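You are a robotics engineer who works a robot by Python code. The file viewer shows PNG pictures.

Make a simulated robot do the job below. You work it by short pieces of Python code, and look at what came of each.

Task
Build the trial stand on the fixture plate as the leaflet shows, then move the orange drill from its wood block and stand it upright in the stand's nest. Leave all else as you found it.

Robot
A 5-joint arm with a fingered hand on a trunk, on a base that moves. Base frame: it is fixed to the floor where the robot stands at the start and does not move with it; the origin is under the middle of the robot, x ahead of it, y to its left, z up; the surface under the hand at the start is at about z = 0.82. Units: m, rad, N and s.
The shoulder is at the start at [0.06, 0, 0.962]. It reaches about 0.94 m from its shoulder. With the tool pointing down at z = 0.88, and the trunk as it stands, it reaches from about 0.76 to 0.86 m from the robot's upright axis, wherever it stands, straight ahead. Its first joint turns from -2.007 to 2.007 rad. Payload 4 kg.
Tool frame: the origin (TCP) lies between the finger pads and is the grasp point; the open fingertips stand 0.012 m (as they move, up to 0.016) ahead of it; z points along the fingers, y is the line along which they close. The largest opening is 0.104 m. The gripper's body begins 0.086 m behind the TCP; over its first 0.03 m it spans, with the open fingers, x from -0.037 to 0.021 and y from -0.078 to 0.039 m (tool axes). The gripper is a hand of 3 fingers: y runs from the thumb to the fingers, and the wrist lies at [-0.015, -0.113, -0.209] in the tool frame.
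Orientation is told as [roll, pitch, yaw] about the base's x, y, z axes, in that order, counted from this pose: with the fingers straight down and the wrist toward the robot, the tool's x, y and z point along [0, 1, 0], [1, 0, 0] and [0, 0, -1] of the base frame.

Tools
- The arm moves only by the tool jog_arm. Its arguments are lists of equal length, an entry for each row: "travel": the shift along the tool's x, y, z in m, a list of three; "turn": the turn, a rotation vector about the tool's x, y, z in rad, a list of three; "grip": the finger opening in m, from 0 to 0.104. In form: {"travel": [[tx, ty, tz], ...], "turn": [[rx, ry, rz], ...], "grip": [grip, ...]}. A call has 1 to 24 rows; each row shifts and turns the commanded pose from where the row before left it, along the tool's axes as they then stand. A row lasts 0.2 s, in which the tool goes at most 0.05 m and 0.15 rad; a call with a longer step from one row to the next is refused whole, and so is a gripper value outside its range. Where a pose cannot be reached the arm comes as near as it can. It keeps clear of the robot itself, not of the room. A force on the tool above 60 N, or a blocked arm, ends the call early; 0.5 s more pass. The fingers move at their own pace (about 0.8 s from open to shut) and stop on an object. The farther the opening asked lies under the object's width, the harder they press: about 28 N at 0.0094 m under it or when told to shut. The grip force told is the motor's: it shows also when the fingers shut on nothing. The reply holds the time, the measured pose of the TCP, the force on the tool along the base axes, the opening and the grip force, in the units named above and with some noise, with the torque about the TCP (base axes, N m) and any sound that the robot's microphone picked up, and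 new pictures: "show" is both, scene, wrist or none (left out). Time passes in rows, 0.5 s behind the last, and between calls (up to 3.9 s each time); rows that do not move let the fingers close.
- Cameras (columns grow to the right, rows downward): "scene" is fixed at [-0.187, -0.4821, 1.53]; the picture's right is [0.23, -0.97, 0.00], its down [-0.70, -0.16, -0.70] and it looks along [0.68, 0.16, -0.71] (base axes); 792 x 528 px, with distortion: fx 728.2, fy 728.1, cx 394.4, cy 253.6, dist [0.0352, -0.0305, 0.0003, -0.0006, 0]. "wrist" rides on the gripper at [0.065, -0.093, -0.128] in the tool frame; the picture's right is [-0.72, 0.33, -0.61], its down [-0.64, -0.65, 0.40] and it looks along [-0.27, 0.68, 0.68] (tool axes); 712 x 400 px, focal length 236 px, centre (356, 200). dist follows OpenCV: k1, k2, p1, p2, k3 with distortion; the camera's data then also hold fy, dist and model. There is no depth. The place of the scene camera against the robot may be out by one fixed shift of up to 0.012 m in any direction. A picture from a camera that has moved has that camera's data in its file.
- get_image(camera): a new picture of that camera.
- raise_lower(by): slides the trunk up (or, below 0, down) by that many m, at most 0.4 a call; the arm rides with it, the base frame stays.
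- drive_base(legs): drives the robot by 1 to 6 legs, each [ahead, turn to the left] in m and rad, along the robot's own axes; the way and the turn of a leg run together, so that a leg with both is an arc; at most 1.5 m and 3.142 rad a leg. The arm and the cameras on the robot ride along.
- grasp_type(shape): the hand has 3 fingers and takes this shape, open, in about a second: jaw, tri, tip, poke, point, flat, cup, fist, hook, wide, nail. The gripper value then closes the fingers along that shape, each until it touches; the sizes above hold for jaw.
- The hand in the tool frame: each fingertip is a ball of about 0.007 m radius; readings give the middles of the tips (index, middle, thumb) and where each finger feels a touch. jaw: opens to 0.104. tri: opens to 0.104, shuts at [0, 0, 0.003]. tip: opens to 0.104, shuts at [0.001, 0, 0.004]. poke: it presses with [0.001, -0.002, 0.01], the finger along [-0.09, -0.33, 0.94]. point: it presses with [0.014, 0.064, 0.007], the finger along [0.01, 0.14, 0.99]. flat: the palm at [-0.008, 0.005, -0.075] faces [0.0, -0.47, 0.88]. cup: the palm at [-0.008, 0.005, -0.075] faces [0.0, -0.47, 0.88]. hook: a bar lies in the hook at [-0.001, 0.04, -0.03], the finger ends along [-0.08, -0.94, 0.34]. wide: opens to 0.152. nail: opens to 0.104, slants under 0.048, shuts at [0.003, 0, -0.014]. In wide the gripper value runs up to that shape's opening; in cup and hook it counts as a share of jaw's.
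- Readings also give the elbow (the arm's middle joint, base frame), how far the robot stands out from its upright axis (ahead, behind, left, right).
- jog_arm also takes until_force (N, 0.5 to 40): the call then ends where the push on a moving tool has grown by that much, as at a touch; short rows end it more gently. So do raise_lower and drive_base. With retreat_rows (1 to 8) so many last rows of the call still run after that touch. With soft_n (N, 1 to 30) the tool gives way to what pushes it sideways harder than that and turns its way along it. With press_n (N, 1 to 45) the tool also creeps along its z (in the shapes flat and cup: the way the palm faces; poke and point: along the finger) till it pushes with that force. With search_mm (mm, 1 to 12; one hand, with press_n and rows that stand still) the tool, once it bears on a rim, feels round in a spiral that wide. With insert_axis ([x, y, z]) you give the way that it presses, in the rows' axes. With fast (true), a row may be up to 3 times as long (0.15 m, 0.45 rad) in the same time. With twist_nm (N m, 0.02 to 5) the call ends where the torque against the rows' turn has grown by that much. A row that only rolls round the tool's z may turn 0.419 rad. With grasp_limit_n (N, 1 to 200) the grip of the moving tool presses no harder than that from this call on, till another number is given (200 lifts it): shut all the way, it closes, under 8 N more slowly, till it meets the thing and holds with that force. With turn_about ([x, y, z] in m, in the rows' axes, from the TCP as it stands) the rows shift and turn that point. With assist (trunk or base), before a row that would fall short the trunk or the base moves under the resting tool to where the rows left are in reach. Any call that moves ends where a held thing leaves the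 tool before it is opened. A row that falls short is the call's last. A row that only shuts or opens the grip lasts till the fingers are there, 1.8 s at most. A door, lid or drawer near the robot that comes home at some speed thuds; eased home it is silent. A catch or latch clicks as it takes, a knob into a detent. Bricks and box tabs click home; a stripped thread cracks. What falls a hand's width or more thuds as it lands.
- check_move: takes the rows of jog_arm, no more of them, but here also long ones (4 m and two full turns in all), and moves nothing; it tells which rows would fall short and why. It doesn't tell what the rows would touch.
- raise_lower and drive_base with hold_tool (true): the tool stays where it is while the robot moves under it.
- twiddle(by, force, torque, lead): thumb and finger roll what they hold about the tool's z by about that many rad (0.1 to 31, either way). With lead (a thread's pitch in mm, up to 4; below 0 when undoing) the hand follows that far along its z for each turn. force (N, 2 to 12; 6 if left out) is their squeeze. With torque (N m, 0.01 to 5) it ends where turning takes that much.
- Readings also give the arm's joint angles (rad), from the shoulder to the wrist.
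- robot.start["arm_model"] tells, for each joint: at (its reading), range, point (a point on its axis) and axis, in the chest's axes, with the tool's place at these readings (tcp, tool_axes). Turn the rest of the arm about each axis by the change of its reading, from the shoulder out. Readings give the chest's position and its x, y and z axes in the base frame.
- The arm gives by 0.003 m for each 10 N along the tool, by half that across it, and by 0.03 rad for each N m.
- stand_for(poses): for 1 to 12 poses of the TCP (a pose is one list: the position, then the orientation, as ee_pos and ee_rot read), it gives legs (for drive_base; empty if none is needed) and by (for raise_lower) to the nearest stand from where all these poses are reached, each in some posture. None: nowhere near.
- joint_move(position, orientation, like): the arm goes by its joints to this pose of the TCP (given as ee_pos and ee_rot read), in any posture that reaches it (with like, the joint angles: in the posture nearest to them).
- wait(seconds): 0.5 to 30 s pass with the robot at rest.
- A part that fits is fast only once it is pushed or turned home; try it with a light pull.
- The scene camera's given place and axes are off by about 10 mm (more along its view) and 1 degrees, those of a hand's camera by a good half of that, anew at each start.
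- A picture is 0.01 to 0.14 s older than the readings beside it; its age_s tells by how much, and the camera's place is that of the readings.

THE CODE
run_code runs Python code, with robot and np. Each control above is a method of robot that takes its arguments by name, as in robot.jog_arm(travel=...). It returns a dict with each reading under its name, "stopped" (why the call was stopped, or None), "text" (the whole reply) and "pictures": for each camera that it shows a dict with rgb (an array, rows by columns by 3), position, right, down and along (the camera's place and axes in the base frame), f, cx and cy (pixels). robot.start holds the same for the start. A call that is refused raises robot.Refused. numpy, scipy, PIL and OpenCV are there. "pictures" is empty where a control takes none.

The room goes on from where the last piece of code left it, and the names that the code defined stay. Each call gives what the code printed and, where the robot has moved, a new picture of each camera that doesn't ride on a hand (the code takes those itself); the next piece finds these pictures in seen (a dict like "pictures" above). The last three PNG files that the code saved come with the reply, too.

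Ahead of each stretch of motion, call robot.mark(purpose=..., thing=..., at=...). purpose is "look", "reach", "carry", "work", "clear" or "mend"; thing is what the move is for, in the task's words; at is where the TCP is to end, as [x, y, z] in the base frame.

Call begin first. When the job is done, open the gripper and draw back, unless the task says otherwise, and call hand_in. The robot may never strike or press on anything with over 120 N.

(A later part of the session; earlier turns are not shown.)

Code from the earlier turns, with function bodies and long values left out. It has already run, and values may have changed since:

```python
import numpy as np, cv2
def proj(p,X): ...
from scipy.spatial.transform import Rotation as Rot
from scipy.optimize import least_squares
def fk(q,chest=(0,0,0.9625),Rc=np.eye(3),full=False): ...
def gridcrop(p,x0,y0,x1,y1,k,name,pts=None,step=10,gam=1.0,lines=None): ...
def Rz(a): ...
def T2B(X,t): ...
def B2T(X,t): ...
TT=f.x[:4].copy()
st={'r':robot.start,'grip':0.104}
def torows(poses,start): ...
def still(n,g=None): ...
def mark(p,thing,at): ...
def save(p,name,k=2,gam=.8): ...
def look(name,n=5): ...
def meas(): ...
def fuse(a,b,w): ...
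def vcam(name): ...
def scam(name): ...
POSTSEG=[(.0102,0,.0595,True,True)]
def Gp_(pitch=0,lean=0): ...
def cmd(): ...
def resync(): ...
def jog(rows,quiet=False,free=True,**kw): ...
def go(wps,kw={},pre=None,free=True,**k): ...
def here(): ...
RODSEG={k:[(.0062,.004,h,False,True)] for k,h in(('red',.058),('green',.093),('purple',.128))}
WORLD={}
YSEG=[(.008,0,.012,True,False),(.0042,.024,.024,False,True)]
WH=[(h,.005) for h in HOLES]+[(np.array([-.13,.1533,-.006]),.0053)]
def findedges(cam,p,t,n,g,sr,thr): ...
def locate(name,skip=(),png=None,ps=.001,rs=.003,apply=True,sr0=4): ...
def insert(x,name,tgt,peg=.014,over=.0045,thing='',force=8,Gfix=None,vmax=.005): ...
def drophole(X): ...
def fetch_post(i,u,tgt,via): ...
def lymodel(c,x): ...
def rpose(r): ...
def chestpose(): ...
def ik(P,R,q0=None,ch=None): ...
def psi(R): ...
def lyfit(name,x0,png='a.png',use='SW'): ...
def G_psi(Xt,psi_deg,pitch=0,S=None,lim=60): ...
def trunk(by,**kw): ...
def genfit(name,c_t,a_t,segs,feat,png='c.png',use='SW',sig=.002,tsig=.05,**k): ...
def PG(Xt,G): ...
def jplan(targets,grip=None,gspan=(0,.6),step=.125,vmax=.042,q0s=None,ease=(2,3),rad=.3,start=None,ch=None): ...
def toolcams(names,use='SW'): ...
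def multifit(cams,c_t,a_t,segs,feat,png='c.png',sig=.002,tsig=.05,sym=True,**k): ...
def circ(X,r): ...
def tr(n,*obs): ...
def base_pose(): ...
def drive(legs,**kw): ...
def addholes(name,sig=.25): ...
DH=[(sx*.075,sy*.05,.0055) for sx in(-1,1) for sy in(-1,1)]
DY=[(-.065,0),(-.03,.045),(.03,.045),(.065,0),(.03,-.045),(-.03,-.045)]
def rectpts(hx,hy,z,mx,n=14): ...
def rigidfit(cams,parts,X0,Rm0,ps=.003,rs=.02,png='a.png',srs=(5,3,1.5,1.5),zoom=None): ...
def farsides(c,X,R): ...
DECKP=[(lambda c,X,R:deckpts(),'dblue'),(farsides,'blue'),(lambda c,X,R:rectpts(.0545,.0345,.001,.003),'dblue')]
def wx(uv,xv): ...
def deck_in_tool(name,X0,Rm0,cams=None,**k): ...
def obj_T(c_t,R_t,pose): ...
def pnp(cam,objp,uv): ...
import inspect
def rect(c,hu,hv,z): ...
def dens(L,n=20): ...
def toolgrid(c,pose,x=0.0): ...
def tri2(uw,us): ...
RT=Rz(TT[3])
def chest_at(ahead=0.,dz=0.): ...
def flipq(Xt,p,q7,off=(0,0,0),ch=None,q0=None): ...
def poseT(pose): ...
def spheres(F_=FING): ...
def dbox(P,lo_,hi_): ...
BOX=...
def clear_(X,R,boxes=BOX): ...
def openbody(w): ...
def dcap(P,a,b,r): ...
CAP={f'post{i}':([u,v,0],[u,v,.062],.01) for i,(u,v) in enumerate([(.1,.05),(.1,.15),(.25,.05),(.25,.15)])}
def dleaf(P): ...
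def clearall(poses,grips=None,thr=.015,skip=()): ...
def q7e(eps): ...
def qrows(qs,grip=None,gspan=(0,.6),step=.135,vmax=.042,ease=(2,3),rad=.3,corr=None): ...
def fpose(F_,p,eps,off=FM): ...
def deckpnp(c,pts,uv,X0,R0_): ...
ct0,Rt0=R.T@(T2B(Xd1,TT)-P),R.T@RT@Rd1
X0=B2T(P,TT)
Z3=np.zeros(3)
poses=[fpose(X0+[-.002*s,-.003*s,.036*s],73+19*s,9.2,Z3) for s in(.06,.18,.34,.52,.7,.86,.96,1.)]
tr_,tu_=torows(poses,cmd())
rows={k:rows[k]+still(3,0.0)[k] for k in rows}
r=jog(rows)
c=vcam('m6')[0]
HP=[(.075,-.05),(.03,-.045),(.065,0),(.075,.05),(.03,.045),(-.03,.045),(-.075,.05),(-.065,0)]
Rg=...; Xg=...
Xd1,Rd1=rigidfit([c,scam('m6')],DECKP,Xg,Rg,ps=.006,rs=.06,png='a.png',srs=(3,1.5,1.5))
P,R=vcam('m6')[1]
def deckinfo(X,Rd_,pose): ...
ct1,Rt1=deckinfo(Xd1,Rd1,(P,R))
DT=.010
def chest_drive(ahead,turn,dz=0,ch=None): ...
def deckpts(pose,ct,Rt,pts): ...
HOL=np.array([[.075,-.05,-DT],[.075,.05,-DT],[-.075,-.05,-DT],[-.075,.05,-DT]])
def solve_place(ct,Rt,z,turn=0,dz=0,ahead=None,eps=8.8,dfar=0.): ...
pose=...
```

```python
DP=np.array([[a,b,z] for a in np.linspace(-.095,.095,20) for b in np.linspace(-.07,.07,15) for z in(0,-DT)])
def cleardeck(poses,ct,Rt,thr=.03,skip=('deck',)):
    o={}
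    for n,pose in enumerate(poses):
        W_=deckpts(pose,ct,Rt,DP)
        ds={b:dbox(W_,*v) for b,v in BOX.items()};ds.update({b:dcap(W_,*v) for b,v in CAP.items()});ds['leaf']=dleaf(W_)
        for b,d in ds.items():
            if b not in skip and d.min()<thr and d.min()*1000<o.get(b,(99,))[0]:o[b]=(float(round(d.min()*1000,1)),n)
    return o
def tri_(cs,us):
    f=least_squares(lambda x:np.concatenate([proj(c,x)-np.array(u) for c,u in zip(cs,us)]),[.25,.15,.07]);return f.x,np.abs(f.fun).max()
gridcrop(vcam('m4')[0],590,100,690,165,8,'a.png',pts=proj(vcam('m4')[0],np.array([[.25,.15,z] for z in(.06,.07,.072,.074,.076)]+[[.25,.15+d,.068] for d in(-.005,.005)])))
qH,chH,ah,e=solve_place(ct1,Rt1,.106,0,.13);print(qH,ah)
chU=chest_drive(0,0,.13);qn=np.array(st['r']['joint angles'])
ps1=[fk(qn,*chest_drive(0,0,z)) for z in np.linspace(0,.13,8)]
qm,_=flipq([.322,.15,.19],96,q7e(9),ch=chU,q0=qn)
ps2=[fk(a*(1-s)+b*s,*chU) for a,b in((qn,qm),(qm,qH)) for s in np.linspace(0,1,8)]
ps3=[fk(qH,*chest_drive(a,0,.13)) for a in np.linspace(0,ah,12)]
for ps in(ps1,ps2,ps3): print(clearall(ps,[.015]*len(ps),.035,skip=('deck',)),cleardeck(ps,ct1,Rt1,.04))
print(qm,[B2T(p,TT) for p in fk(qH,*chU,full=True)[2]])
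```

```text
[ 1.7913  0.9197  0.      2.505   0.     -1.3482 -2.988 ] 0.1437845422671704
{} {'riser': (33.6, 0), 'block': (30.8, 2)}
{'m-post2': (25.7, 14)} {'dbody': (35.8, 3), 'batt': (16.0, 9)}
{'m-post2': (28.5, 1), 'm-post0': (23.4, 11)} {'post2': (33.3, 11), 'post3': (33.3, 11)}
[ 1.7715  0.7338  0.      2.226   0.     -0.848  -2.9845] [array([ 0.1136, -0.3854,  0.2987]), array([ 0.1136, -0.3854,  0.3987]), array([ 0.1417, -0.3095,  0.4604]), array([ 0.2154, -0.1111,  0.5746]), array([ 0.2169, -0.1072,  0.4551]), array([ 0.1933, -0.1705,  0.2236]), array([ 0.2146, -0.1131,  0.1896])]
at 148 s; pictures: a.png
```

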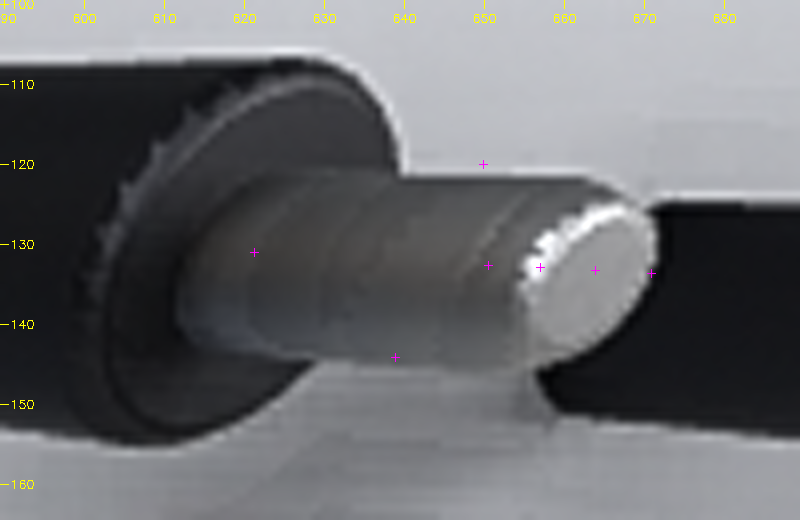

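```python
mark('carry','blue deck',B2T(fk(qH,*chH)[0],TT))
r=trunk(.13);print(r['fingertips'],r['wrist_force'])
assert not r['stopped'] and r['gripper_width']>.008
qm,_=flipq([.312,.15,.197],96,q7e(9),q0=qn)
rows,poses=qrows([qm,qH],step=.08,vmax=.03,ease=(4,5),rad=.3)
print(len(poses),clearall(poses,[.015]*len(poses),.035,skip=('deck',)),cleardeck(poses,ct1,Rt1,.04))
r=jog(rows);print(r['fingertips'],r['joint angles'])
look('m7',3);locate('m7',apply=False);c=vcam('m7')[0];save(c,'b.png')
Xg,Rg=obj_T(ct1,Rt1,vcam('m7')[1]);Xd1,Rd1=rigidfit([c,scam('m7')],DECKP,Xg,Rg,ps=.006,rs=.06,png='a.png',srs=(5,3,1.5,1.5))
ct2,Rt2=deckinfo(Xd1,Rd1,vcam('m7')[1])
```

```text
t 149.7 stop None T [0.36   0.2429 0.2014] tilt [-1.805  1.436] F [0.1, -0.1, -3.0] w 0.0132 26.4
    touch: [[0.0085, 0.0145, 0.0038], [-0.0078, 0.0135, 0.0035], [0.0013, 0.0031, -0.0003]]
[[0.0087, 0.0182, 0.0035], [-0.0085, 0.0185, 0.0028], [0.0004, -0.0006, 0.0008]] [0.1, -0.1, -3.0]
12 {'m-post2': (26.1, 9)} {'dbody': (34.9, 2), 'batt': (19.6, 4)}
t 152.5 stop None T [0.29   0.0326 0.14  ] tilt [-2.374  1.382] F [0.4, -0.4, -2.4] w 0.0138 25.2
    touch: [[0.0078, 0.0155, 0.0039], [-0.0072, 0.0142, 0.005], [0.0002, 0.0033, -0.0004]]
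    meas-plan [-0.1  0.9  2. ] [-0.006  0.002  0.002]
[[0.0087, 0.0188, 0.0031], [-0.0085, 0.0195, 0.0028], [0.0004, -0.0006, 0.0008]] [1.792, 0.913, 0.0, 2.506, 0.0, -1.346, -2.995]
locate m7 dT mm [-1.1 -0.3 -0.6] rot [0.0001 0.0008 0.002 ] edges 48 / 69 holes 2 0.05 TCP [0.2888 0.0324 0.1393]
Traceback (most recent call last):
  File "code106", line 9, in <module>
    Xg,Rg=obj_T(ct1,Rt1,vcam('m7')[1]);Xd1,Rd1=rigidfit([c,scam('m7')],DECKP,Xg,Rg,ps=.006,rs=.06,png='a.png',srs=(5,3,1.5,1.5))
                                               ~~~~~~~~^^^^^^^^^^^^^^^^^^^^^^^^^^^^^^^^^^^^^^^^^^^^^^^^^^^^^^^^^^^^^^^^^^^^^^^^^
  File "code70", line 24, in rigidfit
    p,t,n=fn(c,X,R)
          ~~^^^^^^^
  File "code70", line 45, in <lambda>
    DECKP=[(lambda c,X,R:deckpts(),'dblue'),(farsides,'blue'),(lambda c,X,R:rectpts(.0545,.0345,.001,.003),'dblue')]
                         ~~~~~~~^^
TypeError: deckpts() missing 4 required positional arguments: 'pose', 'ct', 'Rt', and 'pts'
at 152 s; pictures: scene, b.png
```

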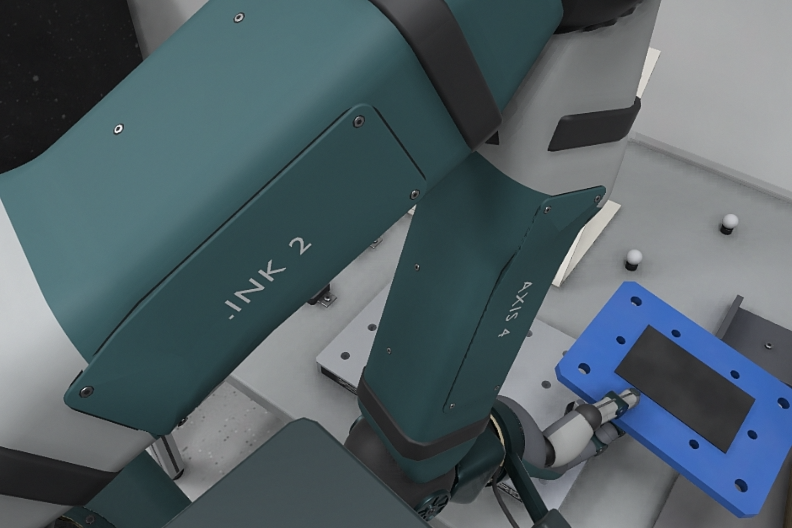

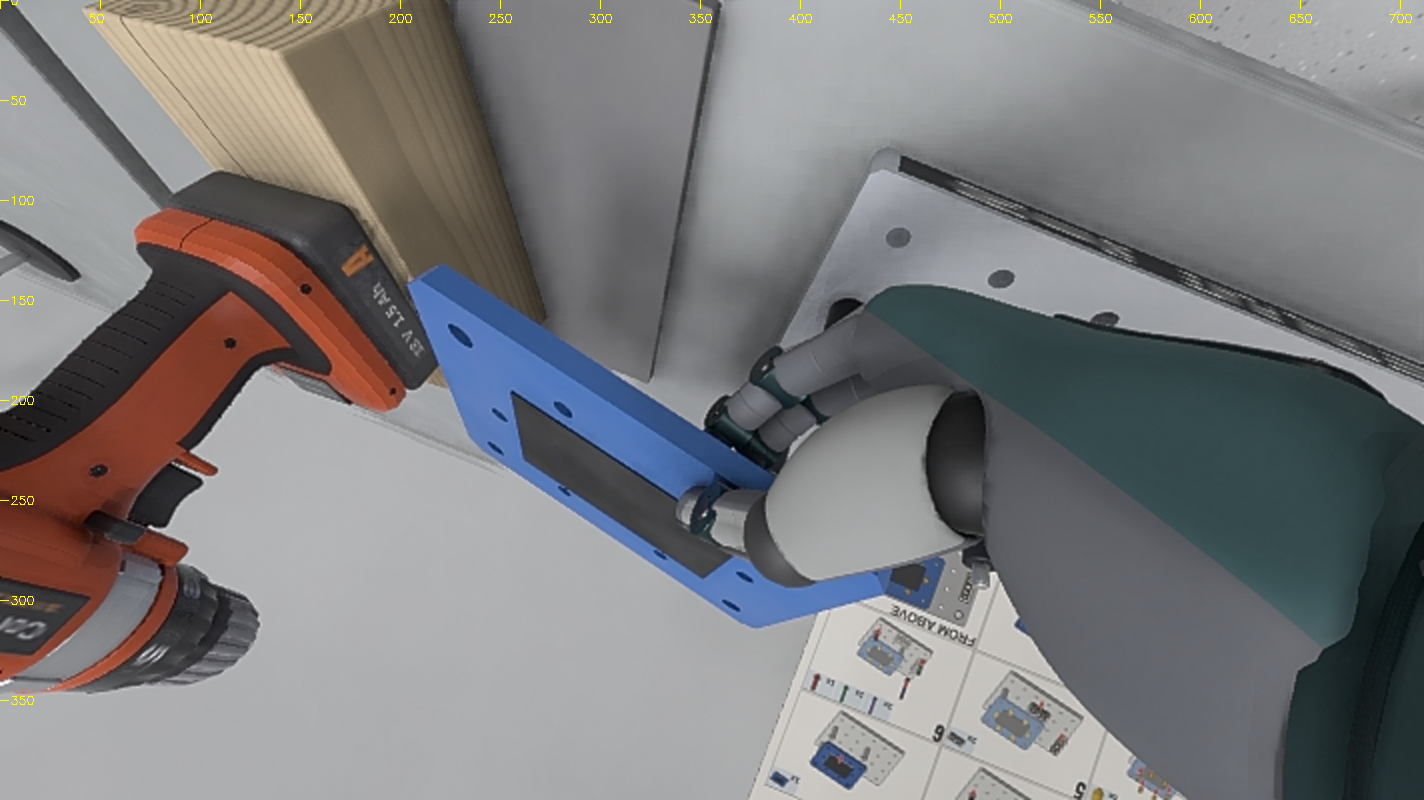

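```python
objpts=deckpts
def deckpts(c=None):
    P=[];T_=[];N=[];a=np.linspace(0,2*np.pi,20,endpoint=False)
    for x,y,r in DH+[(x,y,.0044) for x,y in DY]:
        n=np.c_[np.cos(a),np.sin(a),0*a];P+=list(np.array([x,y,0])+r*n);N+=list(n);T_+=list(np.c_[-np.sin(a),np.cos(a),0*a])
    return np.array(P),np.array(T_),np.array(N)
def farsides(c,X,R):
    p,t,n=rectpts(.095,.07,0,.012);k=((c['position']-X-p@R.T)*(n@R.T)).sum(1)<0
    p=p.copy();p[~k,2]=-DT;return p,t,n
DECKP=[(lambda c,X,R:deckpts(),'dblue'),(farsides,'blue'),(lambda c,X,R:rectpts(.0545,.0345,.001,.003),'dblue')]
def solve_place(ct,Rt,z,turn=0,dz=0,ahead=None,eps=8.8,dfar=0.):
    def mk(x):
        ch=chest_drive(x[4] if ahead is None else ahead,turn,dz);q=np.array([x[0],x[1],0,x[2],0,x[3],q7e(eps)]);return q,ch
    def res(x):
        q,ch=mk(x);h=objpts(fk(q,*ch),ct,Rt,HOL);return np.r_[h[0]-[.25,.05,z],h[1]-[.25,.15,z+dfar],1e-6*x[4]]
    f=least_squares(res,[1.85,.6,2.3,-.8,.15]);q,ch=mk(f.x);return q,ch,f.x[4],f.fun
def cleardeck(poses,ct,Rt,thr=.03,skip=('deck',)):
    o={}
    for n,pose in enumerate(poses):
        W_=objpts(pose,ct,Rt,DP)
        ds={b:dbox(W_,*v) for b,v in BOX.items()};ds.update({b:dcap(W_,*v) for b,v in CAP.items()});ds['leaf']=dleaf(W_)
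        for b,d in ds.items():
            if b not in skip and d.min()<thr and d.min()*1000<o.get(b,(99,))[0]:o[b]=(float(round(d.min()*1000,1)),n)
    return o
c=vcam('m7')[0]
Xg,Rg=obj_T(ct1,Rt1,vcam('m7')[1])
Xg,Rg=deckpnp(c,HP,[(230,168),(281.5,204.5),(250,207),(247.5,224),(282,245),(330,277),(365.5,302.5),(372,288)],Xg,Rg)
Xd1,Rd1=rigidfit([c,scam('m7')],DECKP,Xg,Rg,ps=.006,rs=.06,png='a.png',srs=(3,1.5,1.5))
ct2,Rt2=deckinfo(Xd1,Rd1,vcam('m7')[1])
q,ch,ah,e=solve_place(ct2,Rt2,.085);print(q,ah,37+np.degrees(np.pi-q[1]-q[3]-q[5]),objpts(fk(q,*ch),ct2,Rt2,HOL))
```

```text
pnp res 0.34
rigid [0.3225 0.0813 0.1298] rot [-0.0009  0.1854 -0.0528] inl 514 / 552 sd [0.     0.0001 0.     0.0007 0.0006 0.0008]
tips in deck [array([-0.0209, -0.0476, -0.014 ]), array([-0.037 , -0.0415, -0.0155]), array([-0.0316, -0.0502,  0.0041])]
under corners [array([0.2235, 0.0164, 0.1369]), array([0.41  , 0.0064, 0.1019]), array([0.4174, 0.1462, 0.1011]), array([0.2309, 0.1562, 0.1361])]
normal in tool [ 0.04  -0.977  0.207] droop 12.0 lat 2.3 centre in tool [0.0115 0.0159 0.0568] normal T [ 0.184 -0.004  0.983]
[ 1.7355  1.0076  0.      2.4827  0.     -1.4199 -2.988 ] 0.11807124536297559 98.37916496519773 [[0.25   0.05   0.085 ]
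 [0.25   0.15   0.085 ]
 [0.1026 0.05   0.113 ]
 [0.1026 0.15   0.113 ]]
at 152 s; pictures: a.png
```

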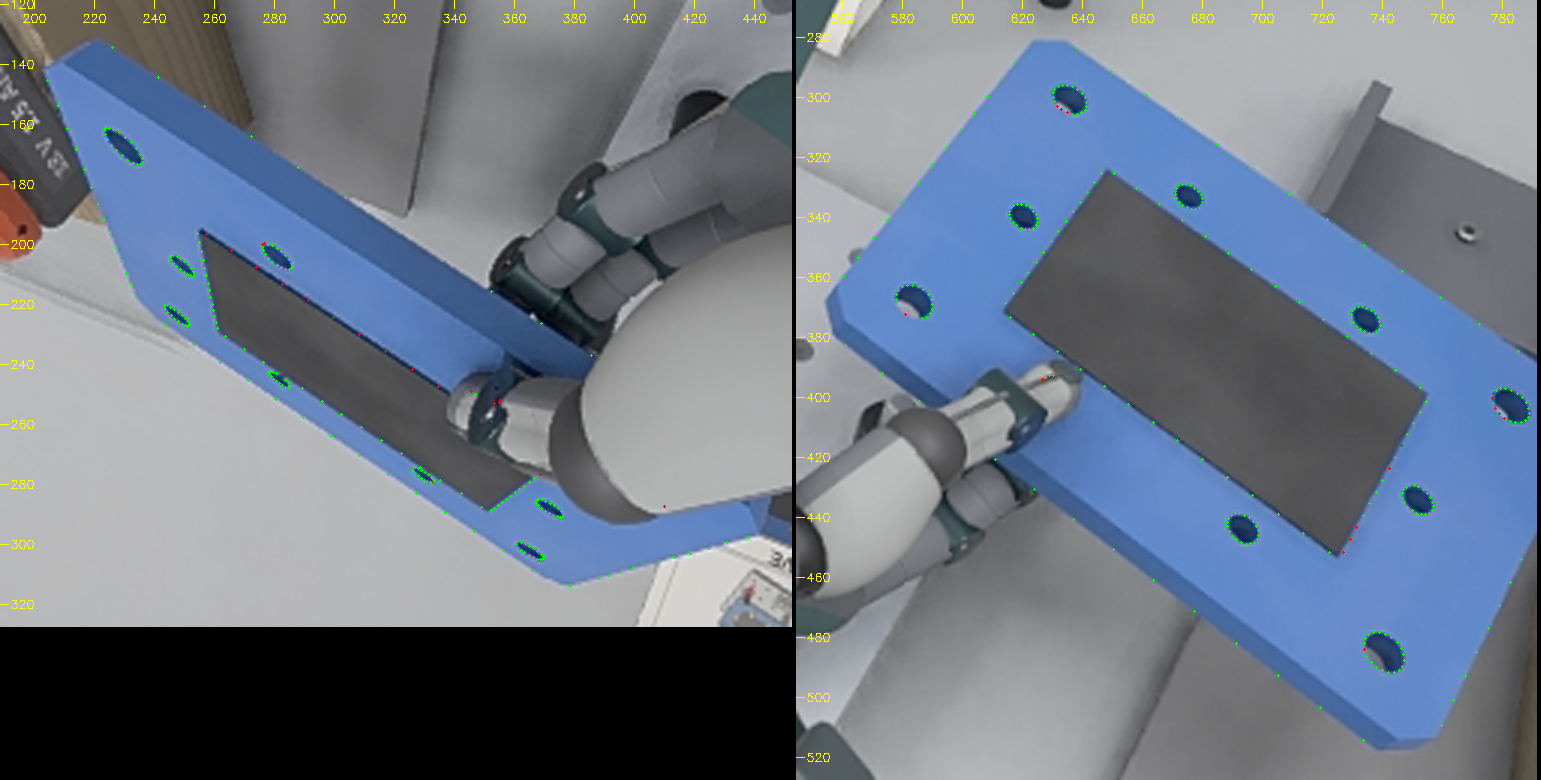

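```python
st['est']=vcam('m7')[1]
r=drive([[.114,0]]);print(r['fingertips'],r['joint angles'])
def deckfit(name,ct,Rt,png='a.png',srs=(6,4,2,1.5,1.5),loc=True):
    look(name,3)
    if loc: locate(name,apply=False)
    Xg,Rg=obj_T(ct,Rt,vcam(name)[1]);X,R_=rigidfit([vcam(name)[0],scam(name)],DECKP,Xg,Rg,ps=.006,rs=.06,png=png,srs=srs)
    o=deckinfo(X,R_,vcam(name)[1]);print('holes',(X+HOL@R_.T).round(4).tolist());return o
ct3,Rt3=deckfit('m8',ct2,Rt2)
q,ch,ah,e=solve_place(ct3,Rt3,.085);print(q,ah,37+np.degrees(np.pi-q[1]-q[3]-q[5]))
```

```text
t 154.1 stop None T [0.1797 0.0457 0.1397] tilt [-2.36   1.381] F [1.2, 0.3, -3.3] w 0.0138 25.9
    touch: [[0.0082, 0.0146, 0.0045], [-0.007, 0.0139, 0.0042], [-0.0001, 0.0032, 0.0005]]
base (array([ 0.0626, -0.377 ]), np.float64(82.16265406199877)) shoulder [ 0.0032 -0.3689  0.3991]
[[0.0087, 0.0188, 0.0031], [-0.0085, 0.0195, 0.0028], [0.0004, -0.0006, 0.0008]] [1.792, 0.915, 0.0, 2.508, 0.0, -1.347, -2.99]
locate m8 dT mm [ 0.9  0.2 -0.1] rot [ 0.0013 -0.0017  0.0006] edges 103 / 130 holes 9 0.06 TCP [0.1806 0.0459 0.1395]
rigid [0.2146 0.0942 0.13  ] rot [ 0.0015  0.189  -0.0665] inl 514 / 564 sd [0.     0.0001 0.     0.0007 0.0007 0.0008]
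tips in deck [array([-0.0206, -0.0473, -0.014 ]), array([-0.0367, -0.0414, -0.0155]), array([-0.0313, -0.05  ,  0.0041])]
under corners [array([0.1148, 0.0307, 0.1374]), array([0.301 , 0.0181, 0.1017]), array([0.3102, 0.1578, 0.101 ]), array([0.124 , 0.1704, 0.1367])]
normal in tool [ 0.04  -0.978  0.205] droop 11.9 lat 2.3 centre in tool [0.0119 0.0158 0.0564] normal T [ 0.188 -0.008  0.982]
holes [[0.2829, 0.0394, 0.1063], [0.2895, 0.1392, 0.1058], [0.1359, 0.0493, 0.1345], [0.1425, 0.1491, 0.134]]
[ 1.7237  1.009   0.      2.4833  0.     -1.4219 -2.988 ] 0.0013618157614351803 98.3716273933916
at 154 s; pictures: scene, a.png
```

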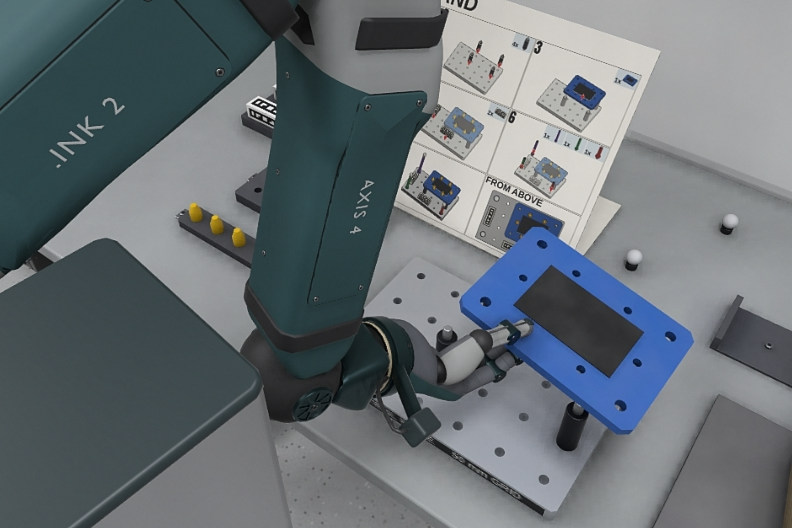

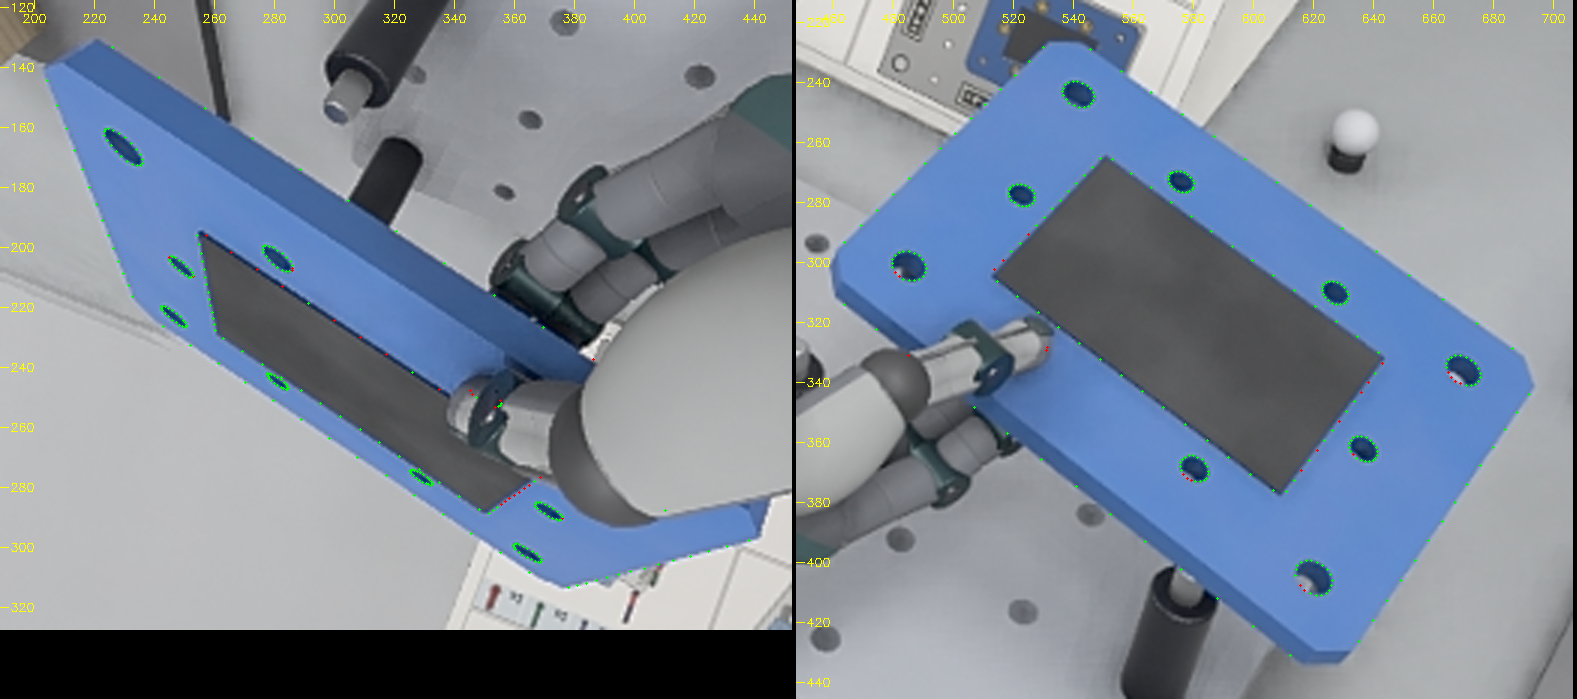

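```python
st['est']=vcam('m8')[1];st['cmd']=(st['est'][0]+np.array([0,0,0.0]),fuse(cmd(),st['est'],.5)[1])
q,ch,ah,e=solve_place(ct3,Rt3,.0795,ahead=0.);print(e)
qm,_,_,_=solve_place(ct3,Rt3,.096,ahead=0.)
rows,poses=qrows([qm,q],step=.03,vmax=.012,ease=(3,4),rad=.03);print(len(poses),cleardeck(poses,ct3,Rt3,.02))
mark('carry','blue deck',B2T(poses[-1][0],TT))
r=jog(rows);print(r['fingertips'],r['joint angles'])
ct4,Rt4=deckfit('m9',ct3,Rt3)
```

```text
[ 0.0001 -0.     -0.     -0.0001 -0.      0.      0.    ]
7 {'post2': (7.5, 6), 'post3': (7.5, 6)}
t 155.8 stop None T [0.146  0.049  0.1123] tilt [-2.376  1.377] F [0.0, 0.4, -2.7] w 0.0138 26.2
    touch: [[0.0077, 0.0151, 0.0046], [-0.0068, 0.0142, 0.0053], [-0.0004, 0.0039, 0.0002]]
    meas-plan [-1.9 -0.3 -0.3] [-0.002  0.002  0.005]
[[0.0087, 0.0188, 0.0031], [-0.0085, 0.0195, 0.0028], [0.0004, -0.0006, 0.0008]] [1.717, 1.028, 0.0, 2.475, 0.0, -1.433, -2.99]
locate m9 dT mm [-0.1 -0.4  0.2] rot [-0.0001  0.0012  0.0013] edges 158 / 206 holes 10 0.08 TCP [0.146  0.0487 0.1125]
rigid [0.1765 0.0993 0.103 ] rot [-0.0059  0.1883  0.0061] inl 519 / 559 sd [0.     0.0001 0.     0.0007 0.0006 0.0009]
tips in deck [array([-0.0208, -0.0473, -0.014 ]), array([-0.0369, -0.0414, -0.0155]), array([-0.0315, -0.05  ,  0.0041])]
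under corners [array([0.0815, 0.0288, 0.1103]), array([0.2682, 0.0298, 0.0748]), array([0.2673, 0.1698, 0.074 ]), array([0.0806, 0.1687, 0.1096])]
normal in tool [ 0.041 -0.977  0.209] droop 12.1 lat 2.4 centre in tool [0.012  0.0161 0.0565] normal T [0.187 0.006 0.982]
holes [[0.2486, 0.0497, 0.0794], [0.2479, 0.1497, 0.0788], [0.1012, 0.0489, 0.1074], [0.1006, 0.1489, 0.1069]]
at 156 s; pictures: scene, a.png
```

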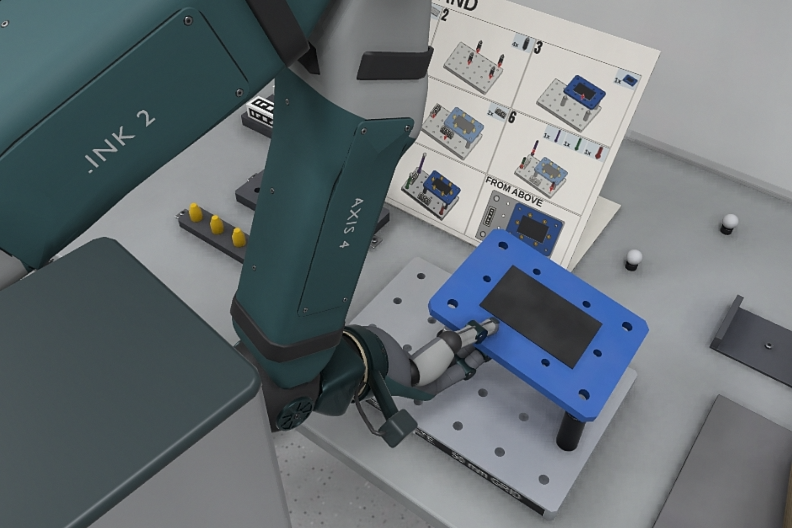

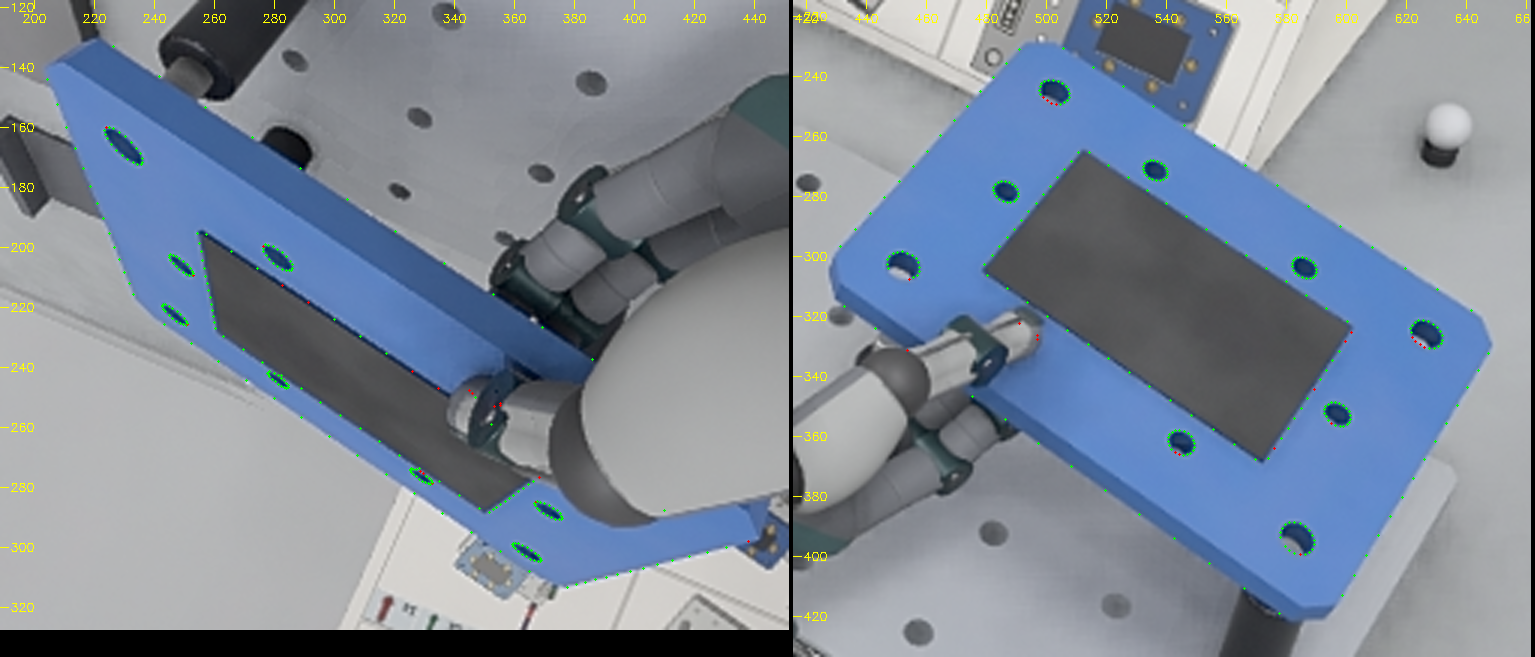

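```python
print({k:WORLD[k][0] for k in WORLD if k.startswith('post')})
def shiftrows(ds,g=None,ns=0):
    """cumulative shifts (T frame) of the commanded pose, joints 5-DOF consistent"""
    P0_,R0_=cmd();q0=np.array(st['r']['joint angles']);ch=chestpose();Pq,Rq=fk(q0,*ch)
    p=37+np.degrees(np.pi-q0[1]-q0[3]-q0[5]);poses=[]
    for d in ds:
        q,e=flipq(B2T(Pq,TT)+np.array(d[:3]),p+(d[3] if len(d)>3 else 0),q0[6],q0=q0);a,b=fk(q,*ch);poses.append((P0_+a-Pq,b@Rq.T@R0_))
    tr_,tu_=torows(poses,(P0_,R0_));g=st['grip'] if g is None else g
    return dict(travel=tr_+[[0,0,0]]*ns,turn=tu_+[[0,0,0]]*ns,grip=[g]*(len(tr_)+ns))
rows=shiftrows([[.001,.0002,-.0008],[.0018,.0003,-.002],[.0018,.0003,-.004],[.0017,.0003,-.006],[.0015,.0003,-.008],[.0013,.0003,-.0105],[.0012,.0003,-.0125]],ns=2)
r=jog(rows,free=False);print(r['fingertips'],r['ft_torque'])
ct5,Rt5=deckfit('n0',ct4,Rt4)
```

```text
{'post3': array([0.25, 0.15, 0.  ]), 'post2': array([0.25, 0.05, 0.  ]), 'post1': array([0.1 , 0.15, 0.  ]), 'post0': array([0.1 , 0.05, 0.  ])}
t 157.8 stop None T [0.1469 0.0499 0.1004] tilt [-2.382  1.378] F [0.5, 0.4, -3.0] w 0.0138 26.5
    mean force: [0.13, 0.56, -3.15]
    touch: [[0.008, 0.0143, 0.0042], [-0.0072, 0.0145, 0.0042], [-0.0002, 0.0041, -0.0002]]
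    meas-plan [-0.5  0.5  0.6] [-0.001  0.001  0.002]
[[0.0087, 0.0188, 0.0031], [-0.0085, 0.0195, 0.0028], [0.0003, -0.0012, 0.0007]] [0.15, 0.12, 0.01]
locate n0 dT mm [ 0.7 -0.1 -0.5] rot [0.     0.0012 0.0008] edges 156 / 195 holes 9 0.09 TCP [0.1476 0.0498 0.0999]
rigid [0.1782 0.1004 0.0904] rot [-0.0063  0.182   0.0031] inl 521 / 558 sd [0.0001 0.0001 0.     0.0008 0.0007 0.0009]
tips in deck [array([-0.0207, -0.0473, -0.014 ]), array([-0.0368, -0.0414, -0.0154]), array([-0.0315, -0.0502,  0.0047])]
under corners [array([0.083 , 0.0301, 0.0972]), array([0.2699, 0.0306, 0.0629]), array([0.2694, 0.1706, 0.062 ]), array([0.0825, 0.1701, 0.0964])]
normal in tool [ 0.036 -0.977  0.208] droop 12.0 lat 2.1 centre in tool [0.0119 0.016  0.0565] normal T [0.181 0.007 0.983]
holes [[0.2503, 0.0506, 0.0673], [0.2499, 0.1506, 0.0667], [0.1028, 0.0502, 0.0945], [0.1024, 0.1502, 0.0939]]
at 158 s; pictures: scene, a.png
```

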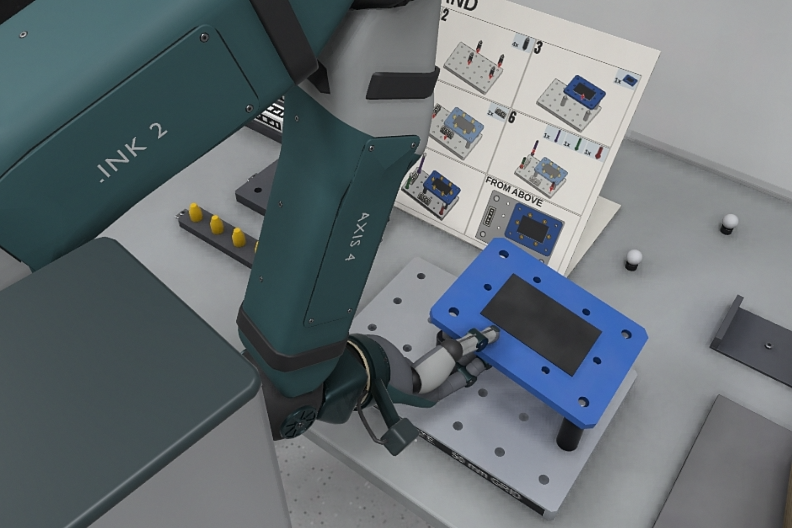

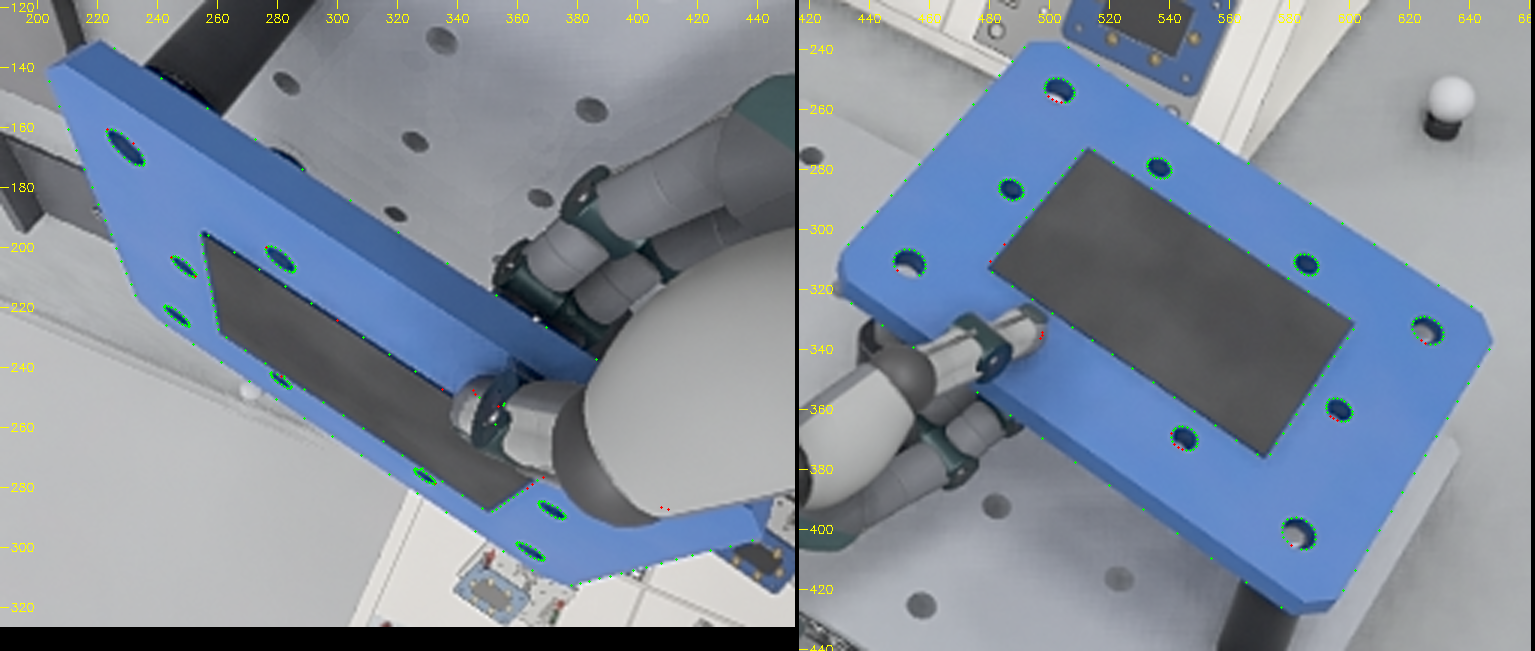

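```python
rows=shiftrows([[-.0004,0,-.002],[-.001,-.0001,-.005],[-.0016,-.0002,-.008],[-.0021,-.0003,-.011],[-.0024,-.0004,-.0135],[-.0026,-.0004,-.016],[-.0027,-.0004,-.018],[-.0027,-.0004,-.0205]],ns=2)
r=jog(rows,free=False,until_force=6);print(r['fingertips'],r['ft_torque'])
P,R=meas();Xg,Rg=np.array([.175,.1,.0765]),Rot.from_rotvec([0,.04,0]).as_matrix()
ct6,Rt6=deckfit('n1',R.T@(T2B(Xg,TT)-P),R.T@RT@Rg,srs=(8,5,3,1.5,1.5))
```

```text
t 160.2 stop None T [0.145  0.0475 0.0787] tilt [-2.379  1.378] F [0.4, 0.4, -2.6] w 0.0133 26.2
    mean force: [0.21, 0.6, -2.73]
    touch: [[0.0092, 0.0132, 0.0034], [-0.0092, 0.0161, 0.0041], [-0.001, 0.004, 0.0001]]
    meas-plan [ 0.3 -1.5 -0.6] [-0.001  0.002 -0.   ]
[[0.0089, 0.0187, 0.0028], [-0.0086, 0.0201, 0.0042], [-0.002, -0.0006, 0.0016]] [0.09, 0.09, 0.01]
locate n1 dT mm [0.7 1.4 0.8] rot [-0.0015  0.0004  0.0007] edges 146 / 196 holes 6 0.08 TCP [0.1457 0.0488 0.0795]
rigid [0.1752 0.1    0.0742] rot [-0.0004  0.0497 -0.0011] inl 500 / 555 sd [0.0001 0.0001 0.     0.0008 0.0007 0.0009]
tips in deck [array([-0.0208, -0.0484, -0.0149]), array([-0.0367, -0.0408, -0.0146]), array([-0.0309, -0.0492,  0.0048])]
under corners [array([0.0797, 0.0301, 0.0679]), array([0.2695, 0.0299, 0.0585]), array([0.2696, 0.1699, 0.0584]), array([0.0799, 0.1701, 0.0679])]
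normal in tool [-0.085 -0.984  0.157] droop 9.1 lat -4.9 centre in tool [0.0104 0.0121 0.0571] normal T [0.05  0.    0.999]
holes [[0.2496, 0.0499, 0.0605], [0.2497, 0.1499, 0.0604], [0.0997, 0.0501, 0.0679], [0.0999, 0.1501, 0.0679]]
at 160 s; pictures: scene, a.png
```

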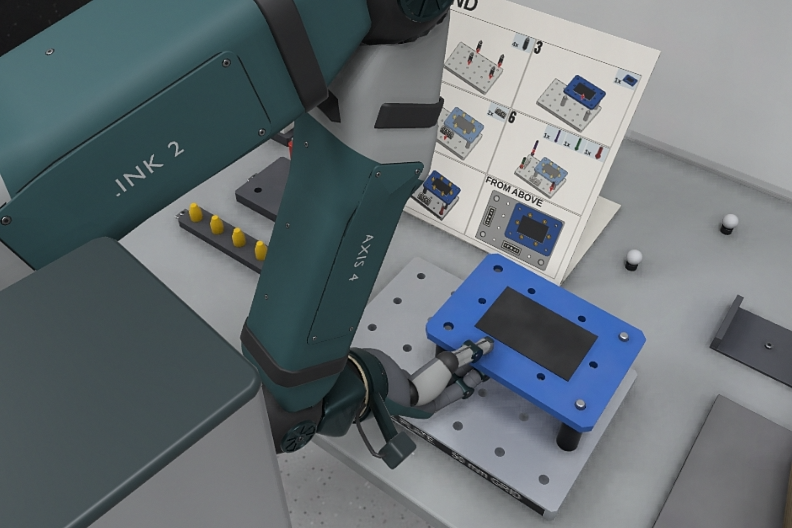

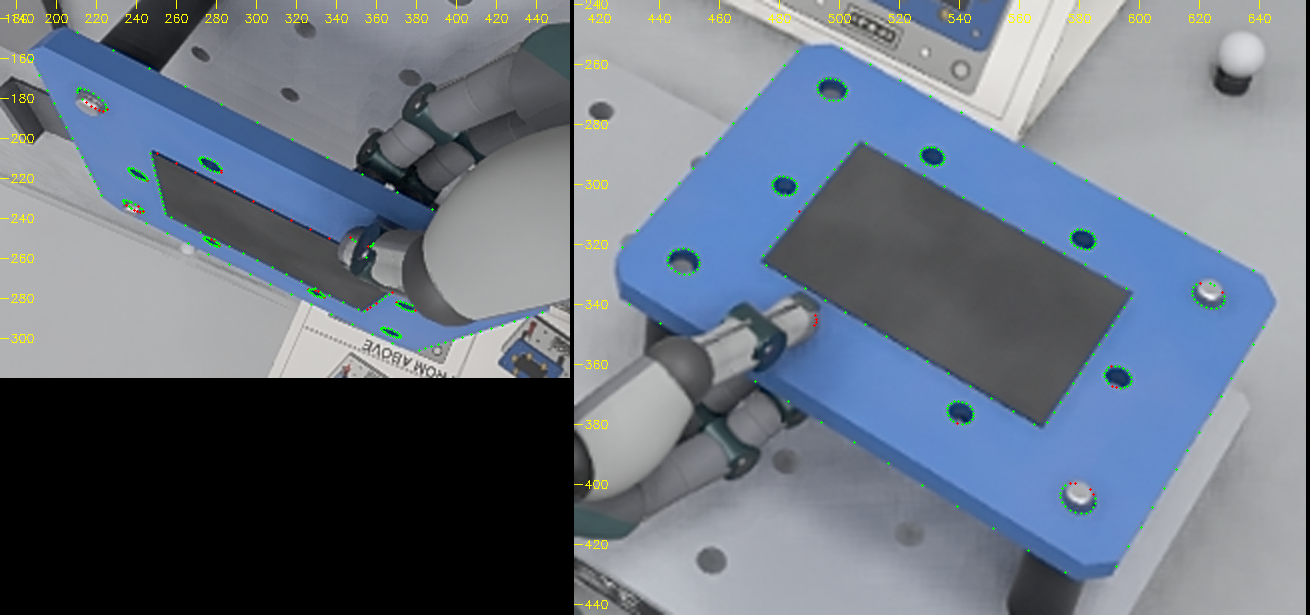

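```python
rows=shiftrows([[0,0,-.002],[0,0,-.004],[0,0,-.006],[0,0,-.0075],[0,0,-.0085]],ns=2)
r=jog(rows,free=False,until_force=8);print(r['fingertips'],r['ft_torque'])
P,R=meas();Xg,Rg=np.array([.175,.1,.0703]),np.eye(3)
ct7,Rt7=deckfit('n2',R.T@(T2B(Xg,TT)-P),R.T@RT@Rg,srs=(4,3,1.5,1.5))
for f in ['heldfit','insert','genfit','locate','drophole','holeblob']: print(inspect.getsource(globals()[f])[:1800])
print(YSEG,RODSEG,WORLD['y0'],len(WH))
```

```text
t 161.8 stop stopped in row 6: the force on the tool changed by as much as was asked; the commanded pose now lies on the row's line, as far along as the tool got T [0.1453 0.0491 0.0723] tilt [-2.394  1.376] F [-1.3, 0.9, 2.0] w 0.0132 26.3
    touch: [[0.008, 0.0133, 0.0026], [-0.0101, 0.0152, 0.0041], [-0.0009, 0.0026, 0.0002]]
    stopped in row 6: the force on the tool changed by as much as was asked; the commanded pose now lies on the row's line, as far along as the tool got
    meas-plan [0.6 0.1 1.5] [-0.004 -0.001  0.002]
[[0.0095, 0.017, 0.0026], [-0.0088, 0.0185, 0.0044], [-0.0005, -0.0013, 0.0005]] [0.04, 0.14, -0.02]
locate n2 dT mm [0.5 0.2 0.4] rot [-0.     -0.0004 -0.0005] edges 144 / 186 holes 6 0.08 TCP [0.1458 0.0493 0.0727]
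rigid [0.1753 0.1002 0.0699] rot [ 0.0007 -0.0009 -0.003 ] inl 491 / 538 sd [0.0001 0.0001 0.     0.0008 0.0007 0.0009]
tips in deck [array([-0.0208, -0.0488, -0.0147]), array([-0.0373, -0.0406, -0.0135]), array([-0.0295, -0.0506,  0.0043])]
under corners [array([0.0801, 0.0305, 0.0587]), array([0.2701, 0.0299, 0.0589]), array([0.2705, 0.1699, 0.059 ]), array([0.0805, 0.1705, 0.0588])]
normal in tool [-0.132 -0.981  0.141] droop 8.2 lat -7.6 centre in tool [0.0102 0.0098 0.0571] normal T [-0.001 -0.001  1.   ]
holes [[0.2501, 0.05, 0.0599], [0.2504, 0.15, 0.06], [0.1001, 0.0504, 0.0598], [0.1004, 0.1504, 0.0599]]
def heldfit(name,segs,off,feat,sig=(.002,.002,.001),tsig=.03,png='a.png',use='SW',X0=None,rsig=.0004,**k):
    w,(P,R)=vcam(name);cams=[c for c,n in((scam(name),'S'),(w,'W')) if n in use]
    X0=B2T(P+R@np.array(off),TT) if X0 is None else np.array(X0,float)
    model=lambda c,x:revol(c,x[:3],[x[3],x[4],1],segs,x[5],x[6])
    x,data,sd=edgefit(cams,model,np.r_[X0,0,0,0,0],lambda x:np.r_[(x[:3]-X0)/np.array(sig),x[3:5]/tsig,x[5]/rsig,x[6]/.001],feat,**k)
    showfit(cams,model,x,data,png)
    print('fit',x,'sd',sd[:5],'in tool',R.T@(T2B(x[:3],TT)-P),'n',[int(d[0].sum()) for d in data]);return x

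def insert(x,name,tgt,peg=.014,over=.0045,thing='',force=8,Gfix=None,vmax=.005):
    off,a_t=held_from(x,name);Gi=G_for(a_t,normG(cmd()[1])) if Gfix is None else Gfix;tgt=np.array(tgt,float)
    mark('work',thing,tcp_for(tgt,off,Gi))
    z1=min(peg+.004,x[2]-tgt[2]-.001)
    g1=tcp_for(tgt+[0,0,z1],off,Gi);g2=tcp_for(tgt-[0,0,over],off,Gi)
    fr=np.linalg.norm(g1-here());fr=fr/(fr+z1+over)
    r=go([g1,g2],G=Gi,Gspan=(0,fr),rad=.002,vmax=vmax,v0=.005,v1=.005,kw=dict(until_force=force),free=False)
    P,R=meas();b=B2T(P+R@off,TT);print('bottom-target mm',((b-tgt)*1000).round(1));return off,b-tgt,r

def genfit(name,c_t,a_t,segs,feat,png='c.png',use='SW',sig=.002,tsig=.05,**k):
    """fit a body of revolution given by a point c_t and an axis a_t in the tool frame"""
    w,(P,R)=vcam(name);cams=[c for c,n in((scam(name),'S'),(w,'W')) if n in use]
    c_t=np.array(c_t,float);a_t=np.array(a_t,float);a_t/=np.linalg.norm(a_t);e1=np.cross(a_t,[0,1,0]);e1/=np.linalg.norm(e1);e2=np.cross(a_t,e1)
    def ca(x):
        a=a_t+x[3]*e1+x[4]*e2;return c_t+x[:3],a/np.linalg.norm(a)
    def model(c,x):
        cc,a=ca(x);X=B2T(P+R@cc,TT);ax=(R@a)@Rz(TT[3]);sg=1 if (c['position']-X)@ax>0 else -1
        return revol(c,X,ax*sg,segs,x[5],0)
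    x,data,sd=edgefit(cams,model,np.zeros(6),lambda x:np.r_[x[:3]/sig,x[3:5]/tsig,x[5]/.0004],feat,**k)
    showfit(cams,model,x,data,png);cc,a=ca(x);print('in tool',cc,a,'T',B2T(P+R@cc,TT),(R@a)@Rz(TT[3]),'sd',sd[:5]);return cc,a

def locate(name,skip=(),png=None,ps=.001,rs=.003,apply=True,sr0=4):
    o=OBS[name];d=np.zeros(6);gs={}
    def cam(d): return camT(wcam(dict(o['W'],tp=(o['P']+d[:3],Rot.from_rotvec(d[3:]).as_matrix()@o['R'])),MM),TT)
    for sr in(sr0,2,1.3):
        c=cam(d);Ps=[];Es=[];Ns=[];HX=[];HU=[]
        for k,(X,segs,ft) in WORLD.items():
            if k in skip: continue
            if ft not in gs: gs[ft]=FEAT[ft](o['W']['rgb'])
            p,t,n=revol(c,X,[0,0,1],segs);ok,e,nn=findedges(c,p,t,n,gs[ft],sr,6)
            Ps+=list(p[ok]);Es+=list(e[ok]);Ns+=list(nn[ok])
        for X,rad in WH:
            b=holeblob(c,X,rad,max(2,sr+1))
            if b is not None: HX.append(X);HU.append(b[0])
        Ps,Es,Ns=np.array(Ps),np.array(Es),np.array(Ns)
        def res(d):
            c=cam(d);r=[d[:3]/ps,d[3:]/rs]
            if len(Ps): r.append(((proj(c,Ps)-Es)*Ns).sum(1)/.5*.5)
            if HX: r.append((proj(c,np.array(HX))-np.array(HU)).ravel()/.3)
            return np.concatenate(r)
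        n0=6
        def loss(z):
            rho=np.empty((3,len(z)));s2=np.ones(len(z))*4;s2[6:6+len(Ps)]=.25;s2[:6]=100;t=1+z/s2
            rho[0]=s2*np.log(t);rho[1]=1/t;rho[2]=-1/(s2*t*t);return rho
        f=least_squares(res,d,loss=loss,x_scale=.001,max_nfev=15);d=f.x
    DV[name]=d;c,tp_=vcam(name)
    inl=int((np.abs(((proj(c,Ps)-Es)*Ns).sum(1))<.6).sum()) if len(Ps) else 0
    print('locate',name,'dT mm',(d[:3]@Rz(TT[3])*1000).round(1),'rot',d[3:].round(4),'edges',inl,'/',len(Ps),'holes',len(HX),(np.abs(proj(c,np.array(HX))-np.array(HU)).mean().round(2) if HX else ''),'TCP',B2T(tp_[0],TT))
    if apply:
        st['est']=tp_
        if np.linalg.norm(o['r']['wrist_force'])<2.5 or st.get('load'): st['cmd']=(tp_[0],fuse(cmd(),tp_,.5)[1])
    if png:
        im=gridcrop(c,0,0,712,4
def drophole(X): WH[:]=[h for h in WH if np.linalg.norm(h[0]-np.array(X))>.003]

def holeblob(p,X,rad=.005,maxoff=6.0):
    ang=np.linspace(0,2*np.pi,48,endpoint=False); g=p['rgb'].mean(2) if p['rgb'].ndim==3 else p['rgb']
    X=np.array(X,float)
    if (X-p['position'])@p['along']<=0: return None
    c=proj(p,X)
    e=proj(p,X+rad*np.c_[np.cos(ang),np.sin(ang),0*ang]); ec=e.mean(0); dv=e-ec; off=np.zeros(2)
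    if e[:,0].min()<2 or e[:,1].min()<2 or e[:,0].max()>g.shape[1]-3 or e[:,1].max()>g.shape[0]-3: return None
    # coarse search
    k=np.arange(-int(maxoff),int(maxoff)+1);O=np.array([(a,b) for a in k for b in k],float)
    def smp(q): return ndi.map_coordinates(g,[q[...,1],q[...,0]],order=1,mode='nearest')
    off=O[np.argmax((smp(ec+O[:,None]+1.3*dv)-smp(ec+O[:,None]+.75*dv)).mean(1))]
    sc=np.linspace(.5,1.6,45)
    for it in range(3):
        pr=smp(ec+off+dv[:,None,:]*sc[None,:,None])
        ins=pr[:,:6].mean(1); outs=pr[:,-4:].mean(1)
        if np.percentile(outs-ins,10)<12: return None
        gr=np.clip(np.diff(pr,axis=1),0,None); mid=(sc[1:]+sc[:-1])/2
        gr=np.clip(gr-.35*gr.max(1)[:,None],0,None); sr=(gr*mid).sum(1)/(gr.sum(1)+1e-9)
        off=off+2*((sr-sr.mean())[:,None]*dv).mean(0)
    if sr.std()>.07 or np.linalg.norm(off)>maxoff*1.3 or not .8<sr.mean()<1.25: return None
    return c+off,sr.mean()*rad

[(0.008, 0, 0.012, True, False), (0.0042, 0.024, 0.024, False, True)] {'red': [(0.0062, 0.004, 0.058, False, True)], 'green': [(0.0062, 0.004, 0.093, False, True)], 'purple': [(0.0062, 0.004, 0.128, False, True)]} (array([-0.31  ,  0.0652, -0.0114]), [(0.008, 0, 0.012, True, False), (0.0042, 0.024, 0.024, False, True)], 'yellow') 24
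at 162 s; pictures: scene, a.png
```

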